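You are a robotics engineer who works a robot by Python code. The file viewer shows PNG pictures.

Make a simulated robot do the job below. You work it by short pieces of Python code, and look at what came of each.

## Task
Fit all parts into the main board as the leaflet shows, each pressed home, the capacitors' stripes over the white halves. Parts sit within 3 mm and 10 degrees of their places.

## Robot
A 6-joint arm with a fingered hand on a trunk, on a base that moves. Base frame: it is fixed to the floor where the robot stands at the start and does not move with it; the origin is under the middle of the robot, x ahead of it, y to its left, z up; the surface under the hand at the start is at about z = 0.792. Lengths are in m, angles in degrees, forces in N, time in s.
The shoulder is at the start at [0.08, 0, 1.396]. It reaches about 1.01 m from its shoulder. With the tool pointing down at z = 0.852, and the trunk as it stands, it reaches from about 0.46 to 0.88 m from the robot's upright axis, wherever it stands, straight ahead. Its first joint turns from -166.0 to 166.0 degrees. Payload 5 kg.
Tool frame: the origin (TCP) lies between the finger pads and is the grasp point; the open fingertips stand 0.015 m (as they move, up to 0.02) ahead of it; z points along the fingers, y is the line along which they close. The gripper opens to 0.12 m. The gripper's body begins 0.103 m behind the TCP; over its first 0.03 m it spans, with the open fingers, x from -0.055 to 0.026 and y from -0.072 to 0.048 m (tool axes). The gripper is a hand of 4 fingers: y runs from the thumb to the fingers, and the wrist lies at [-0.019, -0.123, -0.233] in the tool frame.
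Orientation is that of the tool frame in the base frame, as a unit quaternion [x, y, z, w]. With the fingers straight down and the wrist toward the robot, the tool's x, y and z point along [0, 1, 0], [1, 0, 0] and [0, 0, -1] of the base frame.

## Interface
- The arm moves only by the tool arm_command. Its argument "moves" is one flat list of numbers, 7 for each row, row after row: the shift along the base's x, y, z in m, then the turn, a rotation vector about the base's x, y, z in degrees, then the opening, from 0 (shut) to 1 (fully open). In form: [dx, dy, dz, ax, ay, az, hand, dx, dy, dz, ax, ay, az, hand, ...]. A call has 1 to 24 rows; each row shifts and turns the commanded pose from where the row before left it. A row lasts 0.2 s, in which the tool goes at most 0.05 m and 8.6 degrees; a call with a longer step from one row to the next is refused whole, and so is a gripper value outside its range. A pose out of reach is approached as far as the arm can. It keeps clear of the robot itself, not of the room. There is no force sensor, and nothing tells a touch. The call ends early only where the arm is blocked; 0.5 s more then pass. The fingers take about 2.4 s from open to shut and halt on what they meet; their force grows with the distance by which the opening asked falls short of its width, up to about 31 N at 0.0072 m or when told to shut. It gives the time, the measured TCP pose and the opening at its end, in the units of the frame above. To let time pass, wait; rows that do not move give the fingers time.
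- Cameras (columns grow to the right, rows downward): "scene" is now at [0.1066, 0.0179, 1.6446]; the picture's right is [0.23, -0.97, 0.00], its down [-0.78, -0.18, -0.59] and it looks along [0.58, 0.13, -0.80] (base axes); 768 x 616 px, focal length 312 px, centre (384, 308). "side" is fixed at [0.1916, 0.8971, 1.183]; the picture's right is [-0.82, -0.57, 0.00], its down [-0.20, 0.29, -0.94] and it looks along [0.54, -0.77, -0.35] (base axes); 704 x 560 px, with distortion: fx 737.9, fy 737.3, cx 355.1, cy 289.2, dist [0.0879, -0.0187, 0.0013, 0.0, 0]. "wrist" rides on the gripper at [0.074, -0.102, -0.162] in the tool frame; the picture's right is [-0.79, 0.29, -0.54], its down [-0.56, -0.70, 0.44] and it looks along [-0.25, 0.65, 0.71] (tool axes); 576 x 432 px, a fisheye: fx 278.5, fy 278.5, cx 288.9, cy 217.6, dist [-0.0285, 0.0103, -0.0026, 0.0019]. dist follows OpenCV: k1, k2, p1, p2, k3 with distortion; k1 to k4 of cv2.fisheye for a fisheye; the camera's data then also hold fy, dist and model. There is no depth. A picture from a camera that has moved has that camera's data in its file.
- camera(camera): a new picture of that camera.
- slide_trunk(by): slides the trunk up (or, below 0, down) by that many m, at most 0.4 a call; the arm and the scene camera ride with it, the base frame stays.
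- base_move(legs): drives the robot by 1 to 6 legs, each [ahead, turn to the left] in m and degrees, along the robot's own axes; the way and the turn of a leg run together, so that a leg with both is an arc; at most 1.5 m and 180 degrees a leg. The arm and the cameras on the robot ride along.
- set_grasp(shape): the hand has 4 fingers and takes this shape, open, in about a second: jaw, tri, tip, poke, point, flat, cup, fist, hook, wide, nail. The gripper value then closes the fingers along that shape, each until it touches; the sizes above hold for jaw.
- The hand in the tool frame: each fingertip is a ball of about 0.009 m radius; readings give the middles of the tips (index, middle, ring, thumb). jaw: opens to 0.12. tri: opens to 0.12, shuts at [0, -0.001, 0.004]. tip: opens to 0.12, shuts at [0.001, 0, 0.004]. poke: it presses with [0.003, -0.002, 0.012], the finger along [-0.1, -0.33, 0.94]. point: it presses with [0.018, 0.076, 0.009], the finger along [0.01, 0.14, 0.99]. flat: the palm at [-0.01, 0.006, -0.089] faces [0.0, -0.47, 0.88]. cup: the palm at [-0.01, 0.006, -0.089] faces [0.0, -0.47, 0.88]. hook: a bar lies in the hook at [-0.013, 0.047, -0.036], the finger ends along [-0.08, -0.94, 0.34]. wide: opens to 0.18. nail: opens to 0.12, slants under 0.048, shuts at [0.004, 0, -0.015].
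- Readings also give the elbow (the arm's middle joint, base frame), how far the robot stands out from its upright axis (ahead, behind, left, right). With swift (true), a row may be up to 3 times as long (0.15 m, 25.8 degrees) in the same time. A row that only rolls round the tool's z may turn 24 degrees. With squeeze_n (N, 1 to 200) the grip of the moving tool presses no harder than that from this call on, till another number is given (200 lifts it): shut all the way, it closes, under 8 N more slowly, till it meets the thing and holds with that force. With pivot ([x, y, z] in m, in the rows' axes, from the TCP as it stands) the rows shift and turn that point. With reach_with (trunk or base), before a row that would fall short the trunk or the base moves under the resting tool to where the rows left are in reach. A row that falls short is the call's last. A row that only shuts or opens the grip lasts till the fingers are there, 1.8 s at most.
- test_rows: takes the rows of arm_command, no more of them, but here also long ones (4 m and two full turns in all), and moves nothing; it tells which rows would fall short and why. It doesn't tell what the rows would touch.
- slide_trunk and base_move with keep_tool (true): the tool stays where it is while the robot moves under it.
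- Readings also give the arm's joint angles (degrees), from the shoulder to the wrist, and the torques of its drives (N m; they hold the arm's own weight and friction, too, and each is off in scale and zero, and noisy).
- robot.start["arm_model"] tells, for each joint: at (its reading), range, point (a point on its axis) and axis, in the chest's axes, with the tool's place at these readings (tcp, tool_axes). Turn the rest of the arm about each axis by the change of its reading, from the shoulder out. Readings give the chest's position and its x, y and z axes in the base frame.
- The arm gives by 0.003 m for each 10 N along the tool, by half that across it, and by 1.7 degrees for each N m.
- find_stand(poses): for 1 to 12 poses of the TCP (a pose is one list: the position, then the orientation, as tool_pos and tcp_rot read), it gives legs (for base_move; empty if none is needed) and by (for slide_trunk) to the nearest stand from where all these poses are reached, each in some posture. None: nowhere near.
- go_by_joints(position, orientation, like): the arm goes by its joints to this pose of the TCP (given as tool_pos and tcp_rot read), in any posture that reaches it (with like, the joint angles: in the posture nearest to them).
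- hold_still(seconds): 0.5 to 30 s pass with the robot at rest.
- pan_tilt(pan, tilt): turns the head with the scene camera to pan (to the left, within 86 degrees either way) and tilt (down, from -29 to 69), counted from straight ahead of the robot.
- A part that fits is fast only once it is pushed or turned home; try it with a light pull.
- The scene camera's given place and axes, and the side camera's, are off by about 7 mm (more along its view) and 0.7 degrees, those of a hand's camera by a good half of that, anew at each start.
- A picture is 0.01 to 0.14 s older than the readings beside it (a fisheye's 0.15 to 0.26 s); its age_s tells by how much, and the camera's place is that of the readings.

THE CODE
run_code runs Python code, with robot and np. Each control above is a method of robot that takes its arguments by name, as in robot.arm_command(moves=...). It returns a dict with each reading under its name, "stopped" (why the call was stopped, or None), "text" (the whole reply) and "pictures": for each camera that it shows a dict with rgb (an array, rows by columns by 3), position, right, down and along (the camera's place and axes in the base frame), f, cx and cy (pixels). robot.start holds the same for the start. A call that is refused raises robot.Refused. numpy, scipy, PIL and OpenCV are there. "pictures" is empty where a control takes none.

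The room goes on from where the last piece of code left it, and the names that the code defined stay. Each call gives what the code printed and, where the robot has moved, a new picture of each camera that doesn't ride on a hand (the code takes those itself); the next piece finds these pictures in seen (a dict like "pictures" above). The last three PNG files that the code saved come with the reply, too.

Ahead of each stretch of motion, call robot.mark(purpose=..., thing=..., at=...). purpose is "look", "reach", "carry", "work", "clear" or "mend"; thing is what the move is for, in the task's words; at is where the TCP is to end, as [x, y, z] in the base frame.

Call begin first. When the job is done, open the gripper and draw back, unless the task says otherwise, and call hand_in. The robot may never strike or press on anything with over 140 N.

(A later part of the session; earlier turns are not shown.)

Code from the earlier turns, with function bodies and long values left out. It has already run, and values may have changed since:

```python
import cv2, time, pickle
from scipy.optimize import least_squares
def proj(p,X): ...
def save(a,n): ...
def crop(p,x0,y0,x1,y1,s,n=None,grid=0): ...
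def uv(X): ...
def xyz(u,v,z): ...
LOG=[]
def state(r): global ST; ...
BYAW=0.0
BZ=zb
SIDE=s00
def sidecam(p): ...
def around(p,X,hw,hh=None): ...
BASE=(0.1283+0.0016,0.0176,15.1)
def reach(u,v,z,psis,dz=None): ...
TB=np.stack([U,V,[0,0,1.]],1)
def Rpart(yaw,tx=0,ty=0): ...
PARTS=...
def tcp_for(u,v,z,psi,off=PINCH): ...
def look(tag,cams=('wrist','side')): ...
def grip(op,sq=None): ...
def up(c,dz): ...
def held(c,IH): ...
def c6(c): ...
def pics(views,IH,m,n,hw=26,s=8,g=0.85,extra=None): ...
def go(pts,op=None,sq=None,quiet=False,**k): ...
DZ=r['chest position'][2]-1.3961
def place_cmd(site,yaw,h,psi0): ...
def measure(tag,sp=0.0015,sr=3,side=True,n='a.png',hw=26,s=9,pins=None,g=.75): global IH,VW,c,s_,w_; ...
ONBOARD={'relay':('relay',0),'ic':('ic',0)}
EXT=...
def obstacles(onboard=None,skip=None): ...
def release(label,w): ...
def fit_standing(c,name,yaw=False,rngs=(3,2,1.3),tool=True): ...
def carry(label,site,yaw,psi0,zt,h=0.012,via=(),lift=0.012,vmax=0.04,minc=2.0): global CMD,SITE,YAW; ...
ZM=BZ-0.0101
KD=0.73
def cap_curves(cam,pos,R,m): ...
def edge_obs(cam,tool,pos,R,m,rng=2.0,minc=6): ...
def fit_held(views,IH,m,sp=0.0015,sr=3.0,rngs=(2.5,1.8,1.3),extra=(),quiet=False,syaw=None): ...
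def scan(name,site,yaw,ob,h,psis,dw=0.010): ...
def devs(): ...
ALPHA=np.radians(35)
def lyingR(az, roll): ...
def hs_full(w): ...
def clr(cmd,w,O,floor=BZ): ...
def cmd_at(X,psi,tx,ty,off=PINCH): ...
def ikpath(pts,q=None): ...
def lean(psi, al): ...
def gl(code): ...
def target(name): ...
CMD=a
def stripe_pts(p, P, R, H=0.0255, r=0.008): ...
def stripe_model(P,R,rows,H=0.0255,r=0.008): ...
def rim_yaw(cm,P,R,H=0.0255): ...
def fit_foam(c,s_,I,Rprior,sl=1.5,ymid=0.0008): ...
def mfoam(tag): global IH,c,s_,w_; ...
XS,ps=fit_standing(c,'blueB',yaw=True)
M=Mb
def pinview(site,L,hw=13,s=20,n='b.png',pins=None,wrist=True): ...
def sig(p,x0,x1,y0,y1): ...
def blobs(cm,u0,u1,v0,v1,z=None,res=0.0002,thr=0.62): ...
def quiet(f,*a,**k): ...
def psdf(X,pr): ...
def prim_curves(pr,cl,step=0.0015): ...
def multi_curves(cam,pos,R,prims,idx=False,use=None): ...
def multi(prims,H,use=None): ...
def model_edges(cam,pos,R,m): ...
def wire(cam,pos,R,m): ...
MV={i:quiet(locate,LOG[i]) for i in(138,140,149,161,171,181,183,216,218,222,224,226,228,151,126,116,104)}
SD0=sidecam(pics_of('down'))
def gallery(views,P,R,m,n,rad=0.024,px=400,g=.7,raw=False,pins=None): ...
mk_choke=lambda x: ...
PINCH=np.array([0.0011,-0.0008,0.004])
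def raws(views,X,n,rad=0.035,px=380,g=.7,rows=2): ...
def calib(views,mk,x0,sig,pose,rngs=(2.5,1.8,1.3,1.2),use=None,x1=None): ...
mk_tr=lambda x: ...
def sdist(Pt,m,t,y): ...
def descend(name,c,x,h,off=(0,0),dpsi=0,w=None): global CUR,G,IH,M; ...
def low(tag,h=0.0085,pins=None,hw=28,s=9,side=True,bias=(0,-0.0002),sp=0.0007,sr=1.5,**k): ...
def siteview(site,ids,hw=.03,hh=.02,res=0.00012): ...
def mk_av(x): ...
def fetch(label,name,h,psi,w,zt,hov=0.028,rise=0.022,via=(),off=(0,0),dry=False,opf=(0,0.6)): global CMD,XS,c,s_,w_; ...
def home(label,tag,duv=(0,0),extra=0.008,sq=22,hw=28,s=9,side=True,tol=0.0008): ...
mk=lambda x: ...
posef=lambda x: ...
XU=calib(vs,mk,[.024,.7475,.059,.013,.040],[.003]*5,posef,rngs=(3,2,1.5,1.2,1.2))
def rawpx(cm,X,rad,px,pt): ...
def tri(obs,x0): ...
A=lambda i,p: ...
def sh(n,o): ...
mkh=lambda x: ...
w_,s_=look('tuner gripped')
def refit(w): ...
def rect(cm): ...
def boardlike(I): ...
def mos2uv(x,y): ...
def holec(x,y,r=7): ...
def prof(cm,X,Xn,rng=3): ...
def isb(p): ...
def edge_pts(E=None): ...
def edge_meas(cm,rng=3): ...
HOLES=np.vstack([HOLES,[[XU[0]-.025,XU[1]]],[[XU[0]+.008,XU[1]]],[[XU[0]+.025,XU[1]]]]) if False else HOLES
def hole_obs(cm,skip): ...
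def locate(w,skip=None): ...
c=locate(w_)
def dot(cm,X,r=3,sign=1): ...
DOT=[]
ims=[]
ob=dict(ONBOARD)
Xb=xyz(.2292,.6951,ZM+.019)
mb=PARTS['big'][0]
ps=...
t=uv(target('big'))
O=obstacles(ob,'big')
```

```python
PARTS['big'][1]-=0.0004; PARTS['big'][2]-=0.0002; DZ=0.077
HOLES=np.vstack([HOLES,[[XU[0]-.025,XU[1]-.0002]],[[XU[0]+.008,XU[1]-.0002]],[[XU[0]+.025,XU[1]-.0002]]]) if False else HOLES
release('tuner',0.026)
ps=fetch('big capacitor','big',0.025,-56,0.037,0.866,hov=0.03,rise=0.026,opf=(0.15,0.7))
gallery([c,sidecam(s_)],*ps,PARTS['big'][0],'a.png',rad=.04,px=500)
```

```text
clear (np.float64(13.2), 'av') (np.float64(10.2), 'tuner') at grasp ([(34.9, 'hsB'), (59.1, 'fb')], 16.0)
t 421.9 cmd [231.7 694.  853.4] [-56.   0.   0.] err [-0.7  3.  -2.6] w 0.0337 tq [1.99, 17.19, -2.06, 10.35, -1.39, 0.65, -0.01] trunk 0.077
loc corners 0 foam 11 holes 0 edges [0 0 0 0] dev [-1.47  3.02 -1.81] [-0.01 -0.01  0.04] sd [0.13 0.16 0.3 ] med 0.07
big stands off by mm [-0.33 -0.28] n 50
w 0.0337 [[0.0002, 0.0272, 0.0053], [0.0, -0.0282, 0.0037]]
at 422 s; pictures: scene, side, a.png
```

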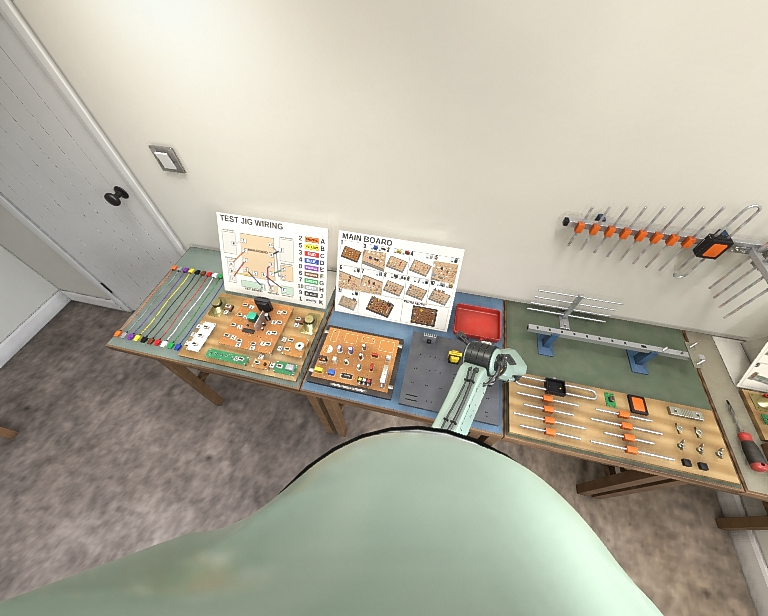

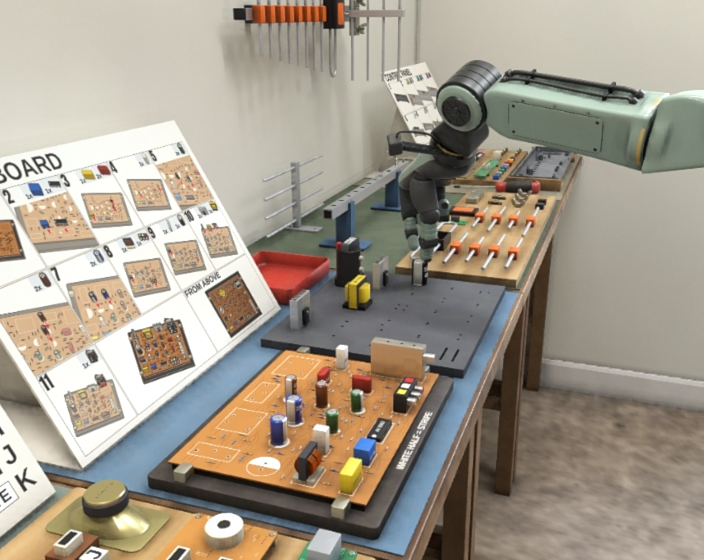

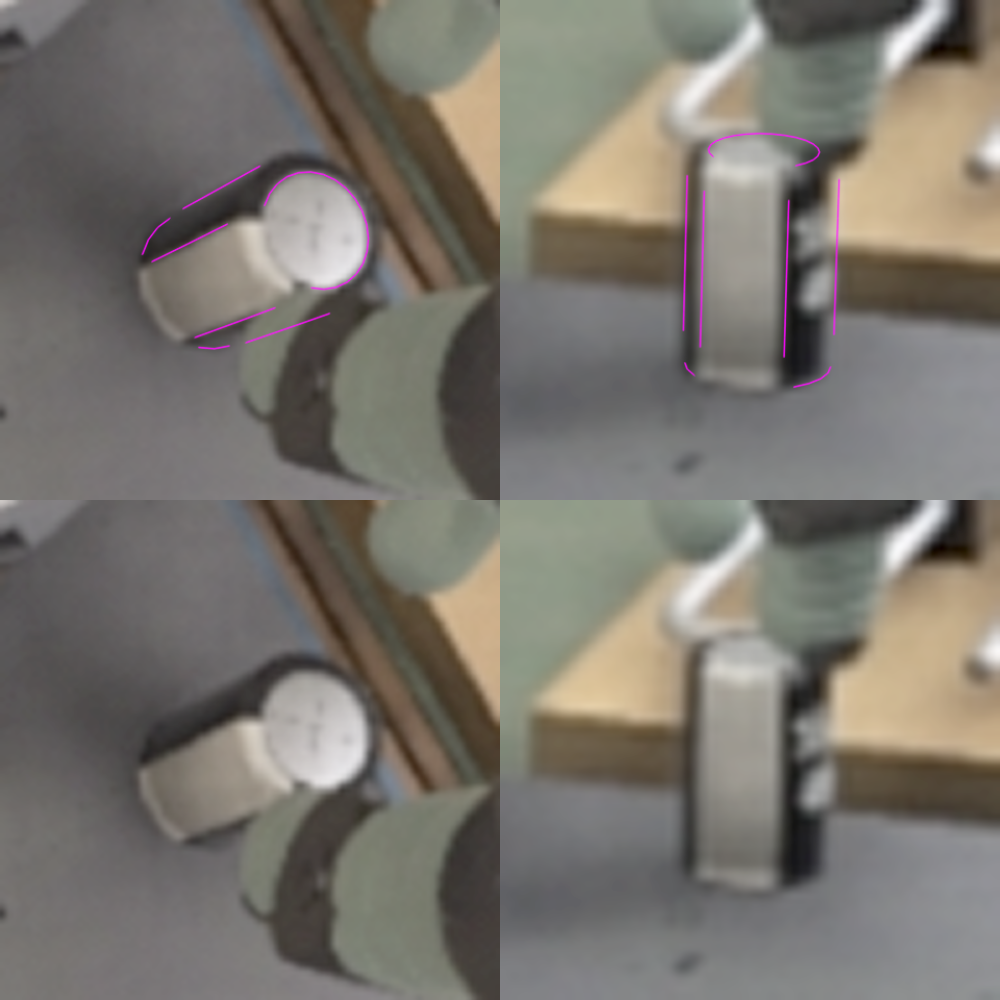

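```python
descend('big',c,XS,0.025)
w_,s_=look('big open'); c=locate(w_); MV[w_['id']]=c; x,ps=fit_standing(c,'big',yaw=True)
print('cap axis in tool',((c['tR'].T@(ps[0]+[0,0,.025]-c['tp']))*1e3).round(2),ST['width'],[ST['fingertips'][i] for i in(0,3)],x)
gallery([c,sidecam(s_)],*ps,PARTS['big'][0],'a.png',rad=.04,px=500)
```

```text
clear ([(34.9, 'hsB'), (59.0, 'fb')], 16.0)
t 423.6 cmd [231.2 691.1 823.4] [-56.   0.   0.] err [-1.3  1.7 -1.8] w 0.0337 tq [2.54, 16.5, -1.99, 10.42, -1.32, 0.61, 0.09] trunk 0.077
loc corners 0 foam 12 holes 0 edges [0 0 0 0] dev [-1.48  2.38 -2.22] [ 0.02 -0.    0.06] sd [0.09 0.09 0.23] med 0.09
big stands off by mm [-0.14 -0.34] n 52
cap axis in tool [ 1.46 -0.31  3.59] 0.0337 [[0.0002, 0.0272, 0.0053], [0.0, -0.0282, 0.0037]] [-1.42076508e-04 -3.40148654e-04 -6.63364445e-01]
at 424 s; pictures: scene, side, a.png
```

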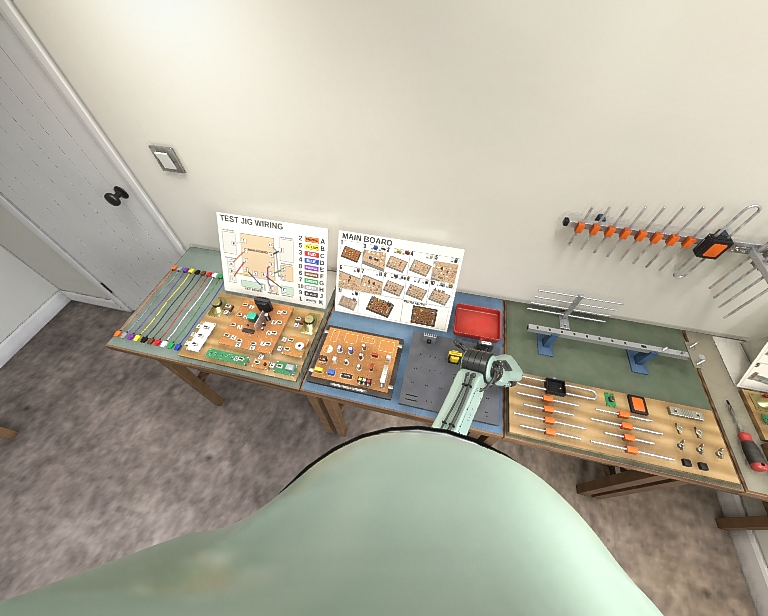

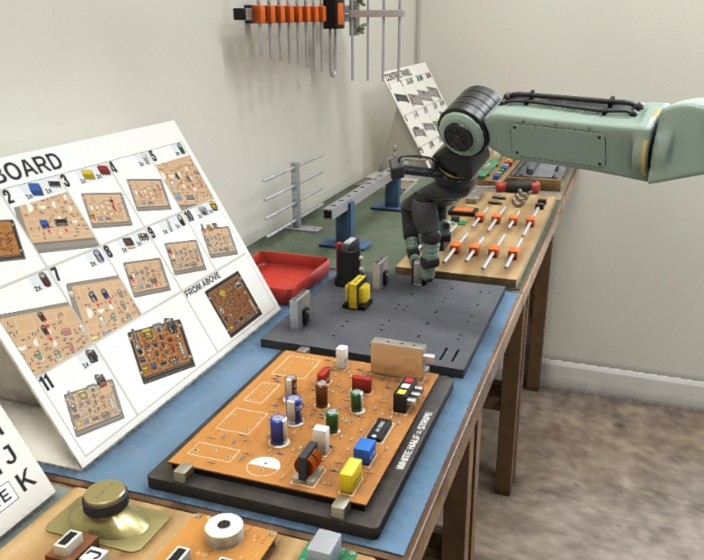

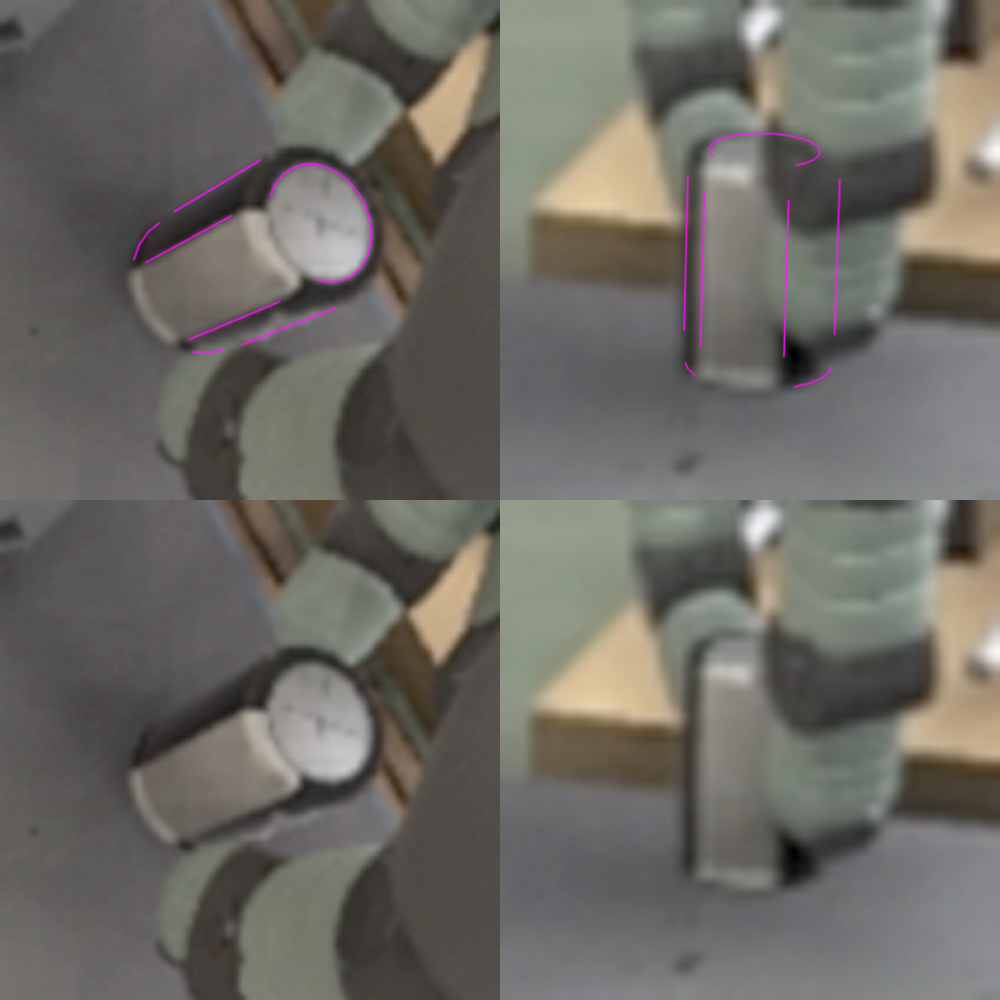

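```python
PARTS['big'][1]+=x[0]; PARTS['big'][2]+=x[1]
grip(0,12)
w_,s_=look('big gripped'); c=locate(w_); MV[w_['id']]=c
print(ST['width'],[ST['fingertips'][i] for i in(0,3)])
m,u,v,y=PARTS['big']; IH=(c['tR'].T@(xyz(u,v,ZM)-c['tp']),c['tR'].T@Rpart(180))
VW=[(c,c)]; IH=fit_held(VW,IH,M,0.0007,2); print(IH[0]*1e3, uv(held(c,IH)[0]), np.degrees((TB.T@held(c,IH)[1])[:2,2]))
pics([(c,c),(sidecam(s_),c)],IH,M,'a.png',hw=40,s=7,g=.75)
```

```text
t 425.4 cmd [231.2 691.1 823.4] [-56.   0.   0.] err [-1.   0.7 -2.4] w 0.0196 tq [2.29, 16.87, -1.9, 10.88, -1.34, 0.59, 0.05] trunk 0.077
loc corners 0 foam 12 holes 0 edges [0 0 0 0] dev [-1.43  2.34 -2.27] [ 0.02 -0.01  0.05] sd [0.08 0.09 0.23] med 0.08
0.0189 [[0.0024, 0.0184, 0.0047], [-0.0003, -0.0198, 0.0033]]
fit: shift mm(tool) [ 0.   -0.21  0.83] rot deg(tool) [ 2.5 -1.  -0.2] sd rot [1.1 0.7 1. ] n/med [(41, 0.09)]
[ 1.03999861 -1.71497571 29.34478349] [0.22779538 0.69338868 0.79175812] [1.48354935 2.27340556]
at 426 s; pictures: scene, side, a.png
```

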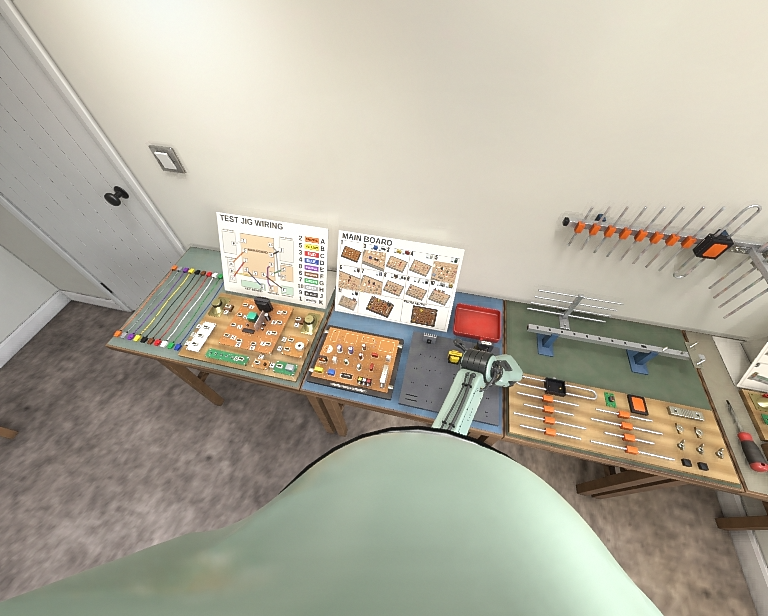

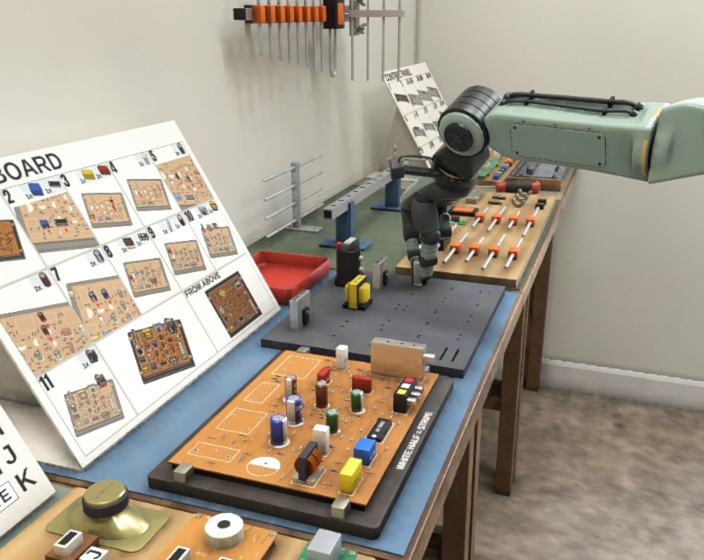

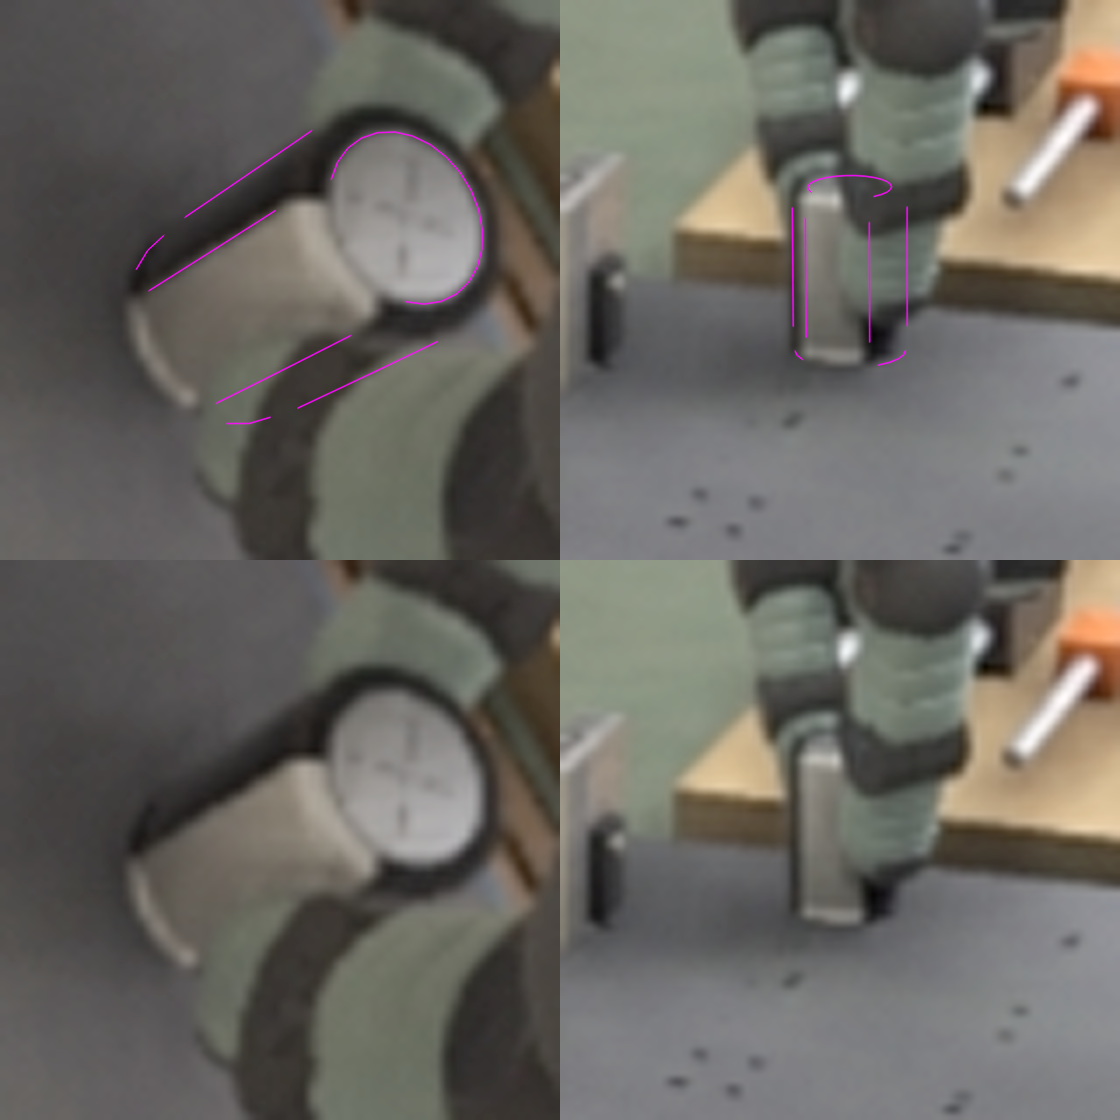

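```python
print(KD,np.degrees(ALPHA),[PARTS[k][0] for k in('greenA','brownA','blueA')],sorted(MV)[-4:])
KD0,AL0=KD,ALPHA
vs=[(MV[138],MV[138]),(MV[140],MV[140]),(MV[161],MV[161]),(MV[280],MV[280]),(MV[282],MV[282]),(sidecam(LOG[281]),MV[280])]
def capcal(vs,x):
    global KD,ALPHA
    x=np.array(x,float); x0=x.copy(); sg=np.array([.001,.001,.001,.001,.03,.05,1.5,.001,.001])
    def cur(cm,x,k):
        global KD,ALPHA
        KD,ALPHA=x[4],x[5]; P=xyz(x[0]+(x[7] if k==5 else 0),x[1]+(x[8] if k==5 else 0),ZM); R=Rpart(180+x[6]); return P,R,('cyl',x[2],x[3])
    for rng in(2,1.5,1.2):
        obs=[]
        for k,(cm,t) in enumerate(vs):
            P,R,m=cur(cm,x,k); o=edge_obs(cm,t,P,R,m,rng); allp=np.vstack([e[0] for e in cap_curves(cm,P,R,m)]); J=[]
            for j in range(len(x)):
                y=x.copy(); y[j]+=1e-7; P2,R2,m2=cur(cm,y,k); ap=np.vstack([e[0] for e in cap_curves(cm,P2,R2,m2)]); J.append(((P2+ap@R2.T)-(P+allp@R.T))/1e-7)
            ii=np.array([np.linalg.norm(allp-e,axis=1).argmin() for e in o[:,:3]],int); obs.append((cm,o,P+o[:,:3]@R.T,np.array(J)[:,ii]))
        xs=x.copy(); f=lambda y:np.concatenate([((proj(cm,Xw+np.tensordot(y-xs,J,1))-o[:,3:5])*o[:,5:7]).sum(1)*o[:,7]/0.4 for cm,o,Xw,J in obs]+[(y-x0)/sg])
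        s=least_squares(f,x,loss='cauchy',x_scale=sg); x=s.x
    print((x[:4]*1e3).round(2),x[4:7].round(3),(x[7:]*1e3).round(2),[len(o[1]) for o in obs],np.median(abs(s.fun)).round(2)); cur(cm,x,0); return x
XBG=capcal(vs,[PARTS['big'][1],PARTS['big'][2],.025,.038,KD0,AL0,0,0,0])
gallery([v[0] for v in vs if v[0] is not MV[161]],xyz(XBG[0],XBG[1],ZM),Rpart(180+XBG[6]),('cyl',XBG[2],XBG[3]),'a.png',rad=.03,px=380)
```

```text
0.73 35.0 [('cyl', 0.0125, 0.0203), ('cyl', 0.013, 0.025), ('cyl', 0.016, 0.025)] [268, 280, 282, 284]
[228.25 694.66  24.32  38.57] [ 0.738  0.601 -0.602] [-4.66 -0.43] [47, 48, 16, 50, 53, 49] 0.32
at 426 s; pictures: a.png
```

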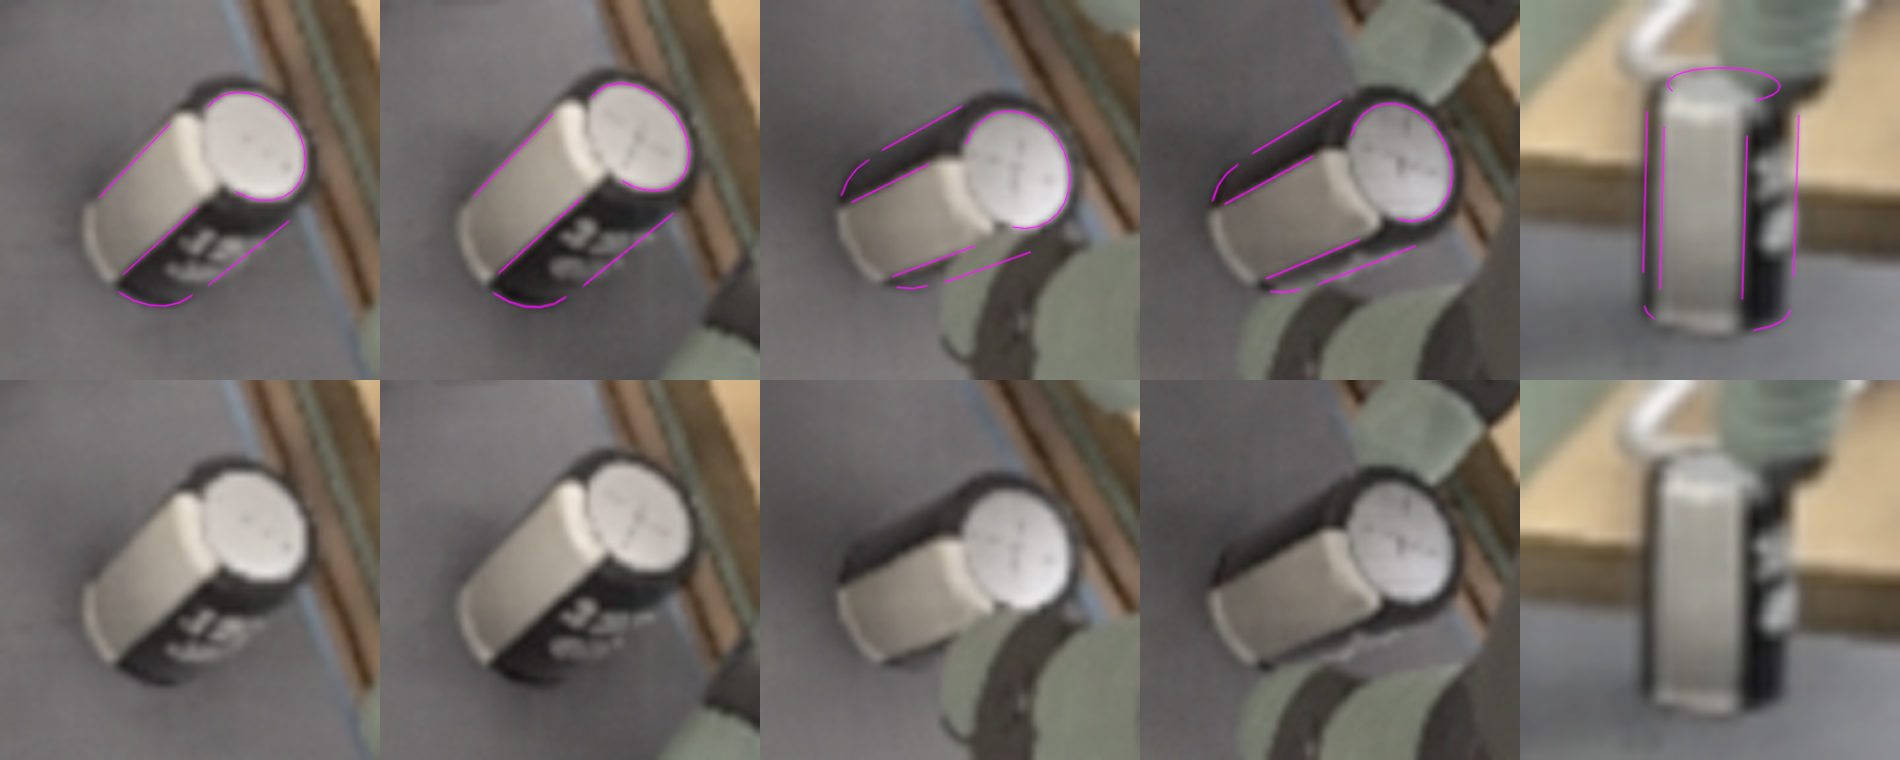

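```python
M=('cyl',0.0243,0.0384); PARTS['big']=[M,XBG[0],XBG[1],180]; EXT['big']=('cyl',0.025,0.0385); KD,ALPHA=0.738,0.601
IH=(c['tR'].T@(xyz(XBG[0],XBG[1],ZM)-c['tp']),c['tR'].T@Rpart(180))
IH=fit_held([(c,c)],IH,M,0.0005,1.2); print(IH[0]*1e3, np.degrees((TB.T@held(c,IH)[1])[:2,2]))
t=place_cmd('big',0,0.012,124); print(t.round(4)); print(ikpath([up(CMD,.045),up(t,.025),t]))
PB=[(-.005,0),(.005,0)]
carry('big capacitor','big',0,124,0.873,h=0.012)
d=measure('big over site',pins=PB,hw=40,s=7,sp=0.0012,sr=3)
```

```text
fit: shift mm(tool) [ 0.14 -0.29  0.31] rot deg(tool) [ 1.3 -1.2  0.3] sd rot [0.8 0.6 0.9] n/med [(43, 0.1)]
[ 1.40522757 -1.51795719 28.843605  ] [0.3787318  1.72567469]
[ -0.3084   0.6927   0.8453 124.4555  -1.7465   0.3778]
[(np.float64(0.0), 10, [17, 5, 97, -23, -73, 40]), (np.float64(0.0), 12, [-22, 40, 43, 37, -92, -104]), (np.float64(0.0), 9, [-22, 42, 34, 37, -87, -108])]
clear (np.float64(4.3), 'tuner/part') seated (np.float64(0.005309820670574492), 'blueB')
t 432.8 cmd [-308.4  692.7  845.3] [124.5  -1.7   0.4] err [-1.   2.7 -3.1] w 0.0189 tq [1.98, 28.95, -1.85, 8.63, 0.65, -1.12, 0.07] trunk 0.077
loc corners 5 foam 0 holes 6 edges [15  0 20 22] dev [-0.69  2.29 -1.46] [ 0.11 -0.08  0.17] sd [0.1  0.12 0.13] med 0.12
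w 0.0189 [[0.0015, 0.017, 0.0054], [0.0008, -0.02, 0.003]]
fit: shift mm(tool) [ 1.01 -0.74 -0.58] rot deg(tool) [1.  1.4 3.4] sd rot [0.9 0.5 0.8] n/med [(39, 0.07), (21, 0.28)]
big foot off mm (u,v,z) [ 2.93  1.24 12.94] yaw off -3.2 lean of axis to u,v deg [-1.8  0.6]
at 433 s; pictures: scene, side, a.png
```

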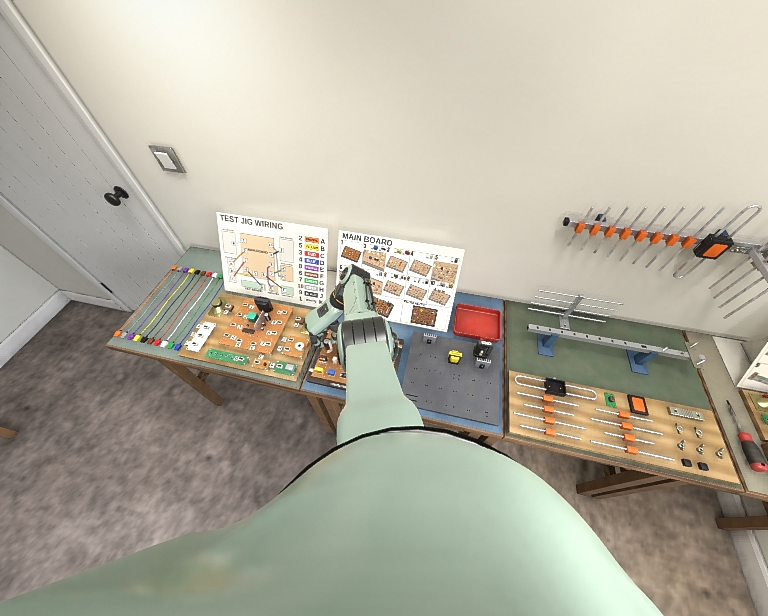

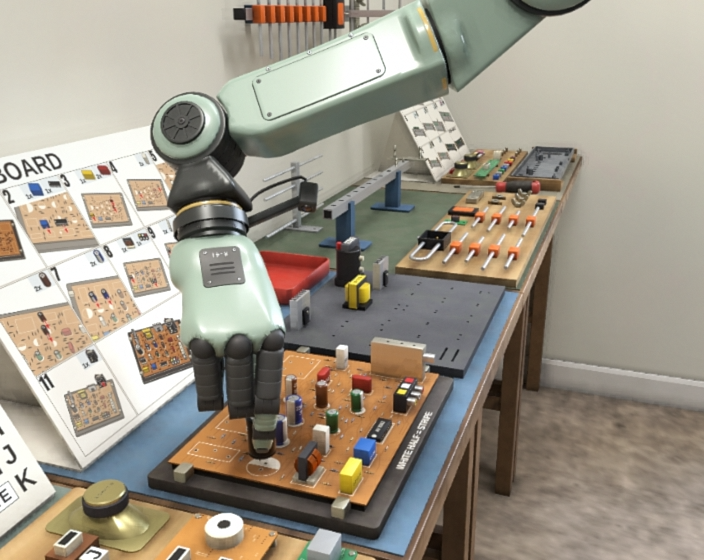

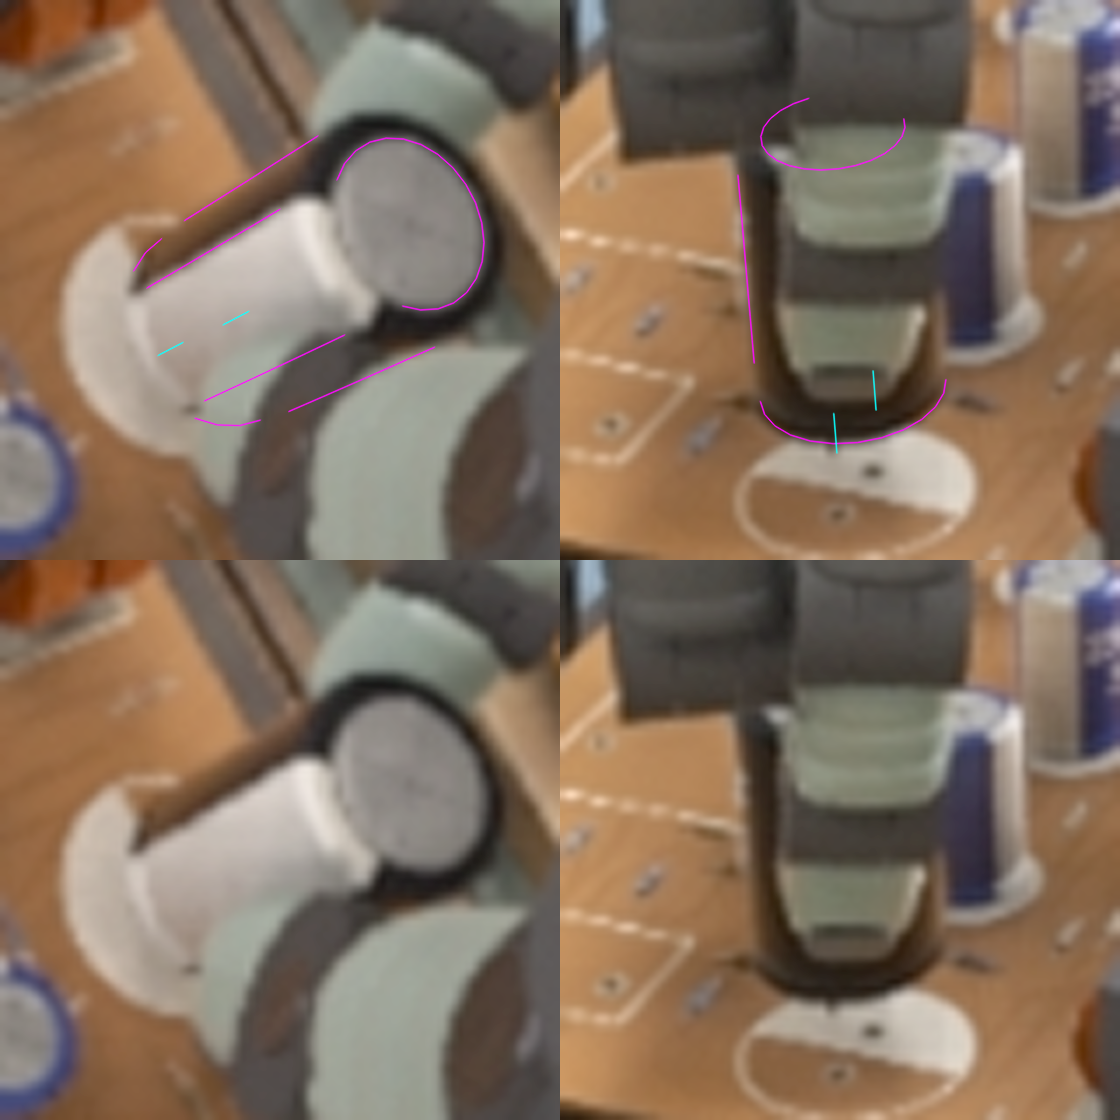

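```python
d,yw,ln=low('big',h=0.0085,pins=PB,hw=40,s=7,bias=(0,-0.0003))
pinview('big',[s_],hw=18,s=22,wrist=True)
```

```text
t 434.5 cmd [-310.5  690.7  841. ] [127.7  -1.3   2.1] err [ 0.3  1.4 -2. ] w 0.0188 tq [1.99, 29.27, -1.82, 7.74, 0.65, -1.24, 0.08] trunk 0.077
loc corners 4 foam 0 holes 5 edges [12  0 18 20] dev [ 0.93  1.12 -1.41] [ 0.1  -0.16  0.16] sd [0.1  0.13 0.13] med 0.15
w 0.0188 [[0.0015, 0.017, 0.0054], [0.001, -0.0197, 0.0029]]
fit: shift mm(tool) [-0.49 -0.02 -0.  ] rot deg(tool) [ 0.6  0.2 -1.3] sd rot [0.7 0.4 0.8] n/med [(40, 0.09), (24, 0.21)]
big foot off mm (u,v,z) [ 1.67 -0.96  8.56] yaw off 1.3 lean of axis to u,v deg [-0.7 -0.2]
at 435 s; pictures: scene, side, a.png, b.png
```

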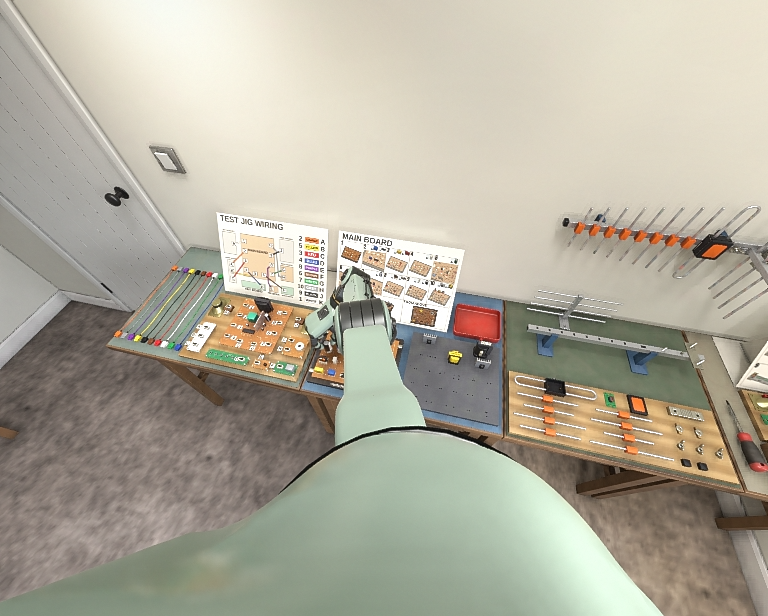

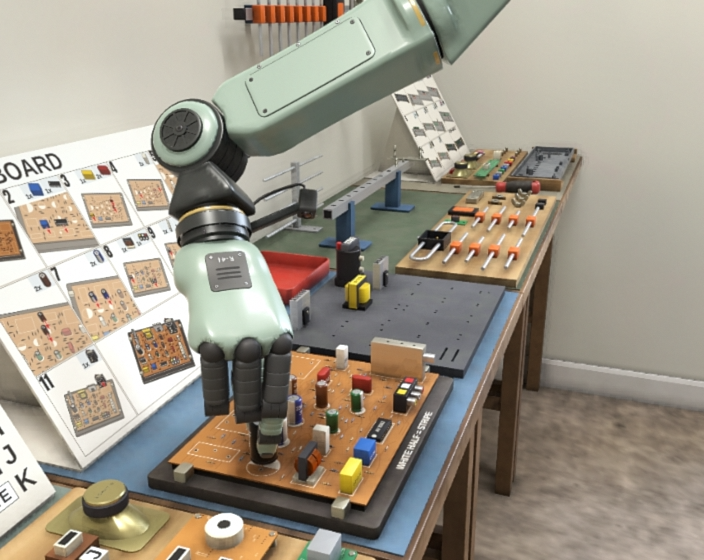

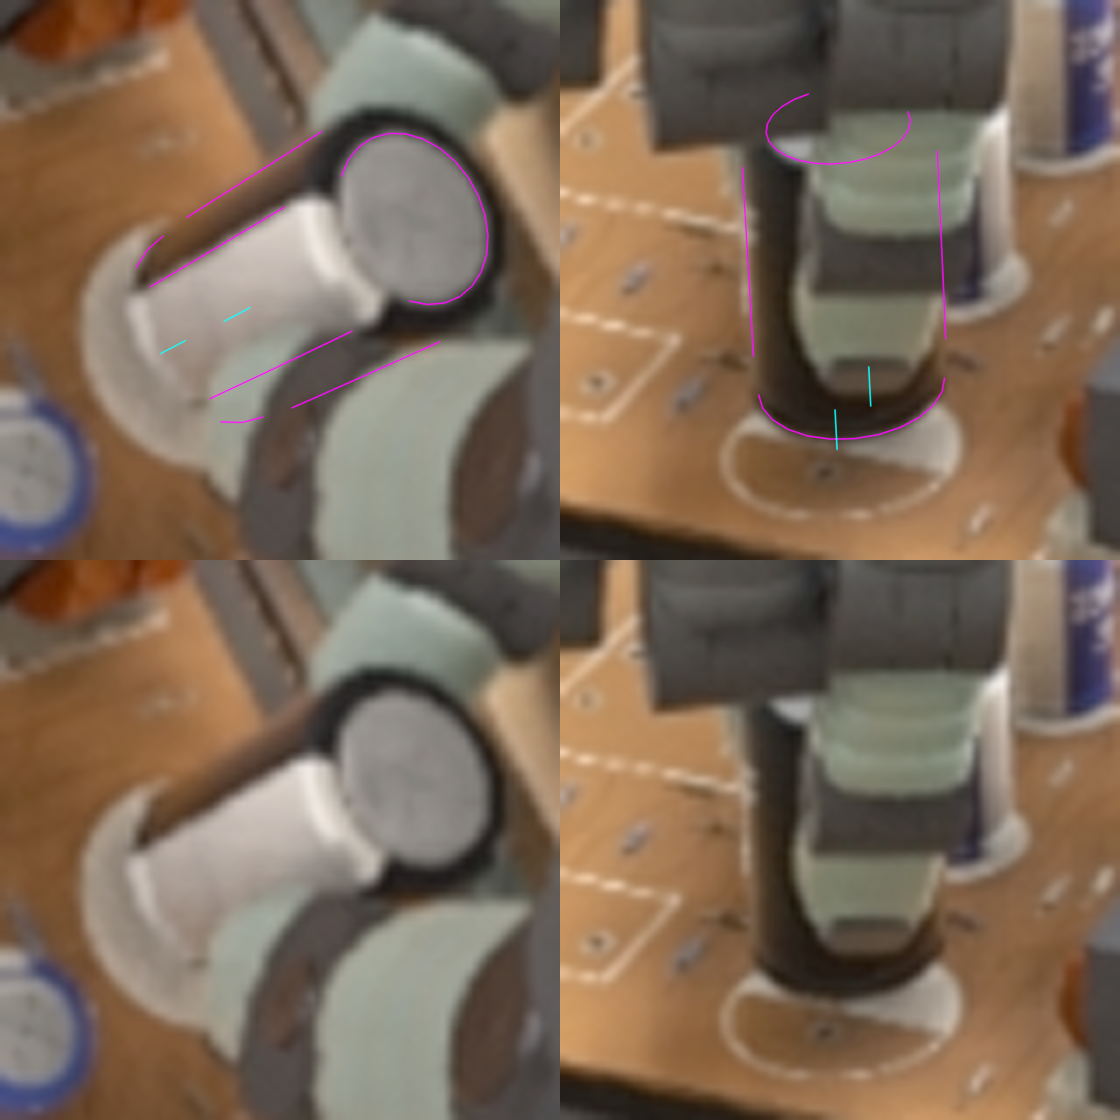

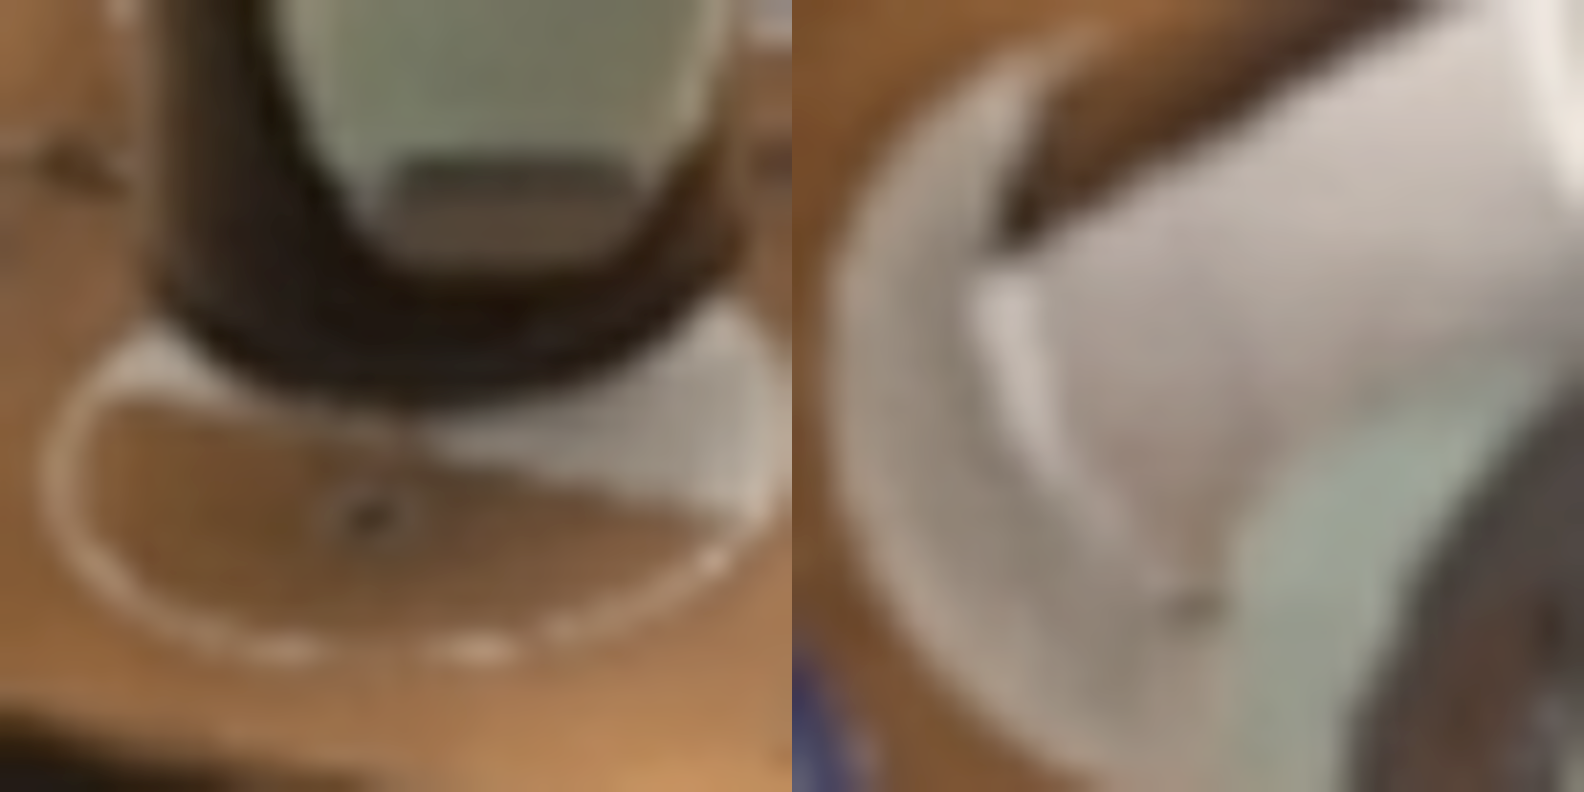

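```python
t=CMD+[-0.0015,0.0005,-0.0010,0,0,0]; go([t],vmax=0.003)
d,yw,ln=measure('big low2',pins=PB,hw=40,s=7,sp=0.0005,sr=1.0)
pinview('big',[s_],hw=18,s=22,wrist=True)
```

```text
t 435.2 cmd [-312.   691.2  840. ] [127.7  -1.3   2.1] err [ 1.8  0.7 -1.1] w 0.0188 tq [2.39, 30.31, -1.89, 7.74, 0.67, -1.13, 0.04] trunk 0.077
loc corners 5 foam 0 holes 6 edges [13  0 16 20] dev [ 2.45  0.71 -0.29] [ 0.12 -0.16  0.17] sd [0.1  0.12 0.13] med 0.15
w 0.0188 [[0.0015, 0.017, 0.0054], [0.001, -0.0197, 0.0029]]
fit: shift mm(tool) [ 0.02 -0.01 -0.01] rot deg(tool) [ 0.1  0.1 -0.1] sd rot [0.6 0.4 0.8] n/med [(40, 0.09), (24, 0.26)]
big foot off mm (u,v,z) [ 1.77 -0.86  8.69] yaw off 1.5 lean of axis to u,v deg [-0.8 -0.3]
at 436 s; pictures: scene, side, a.png, b.png
```

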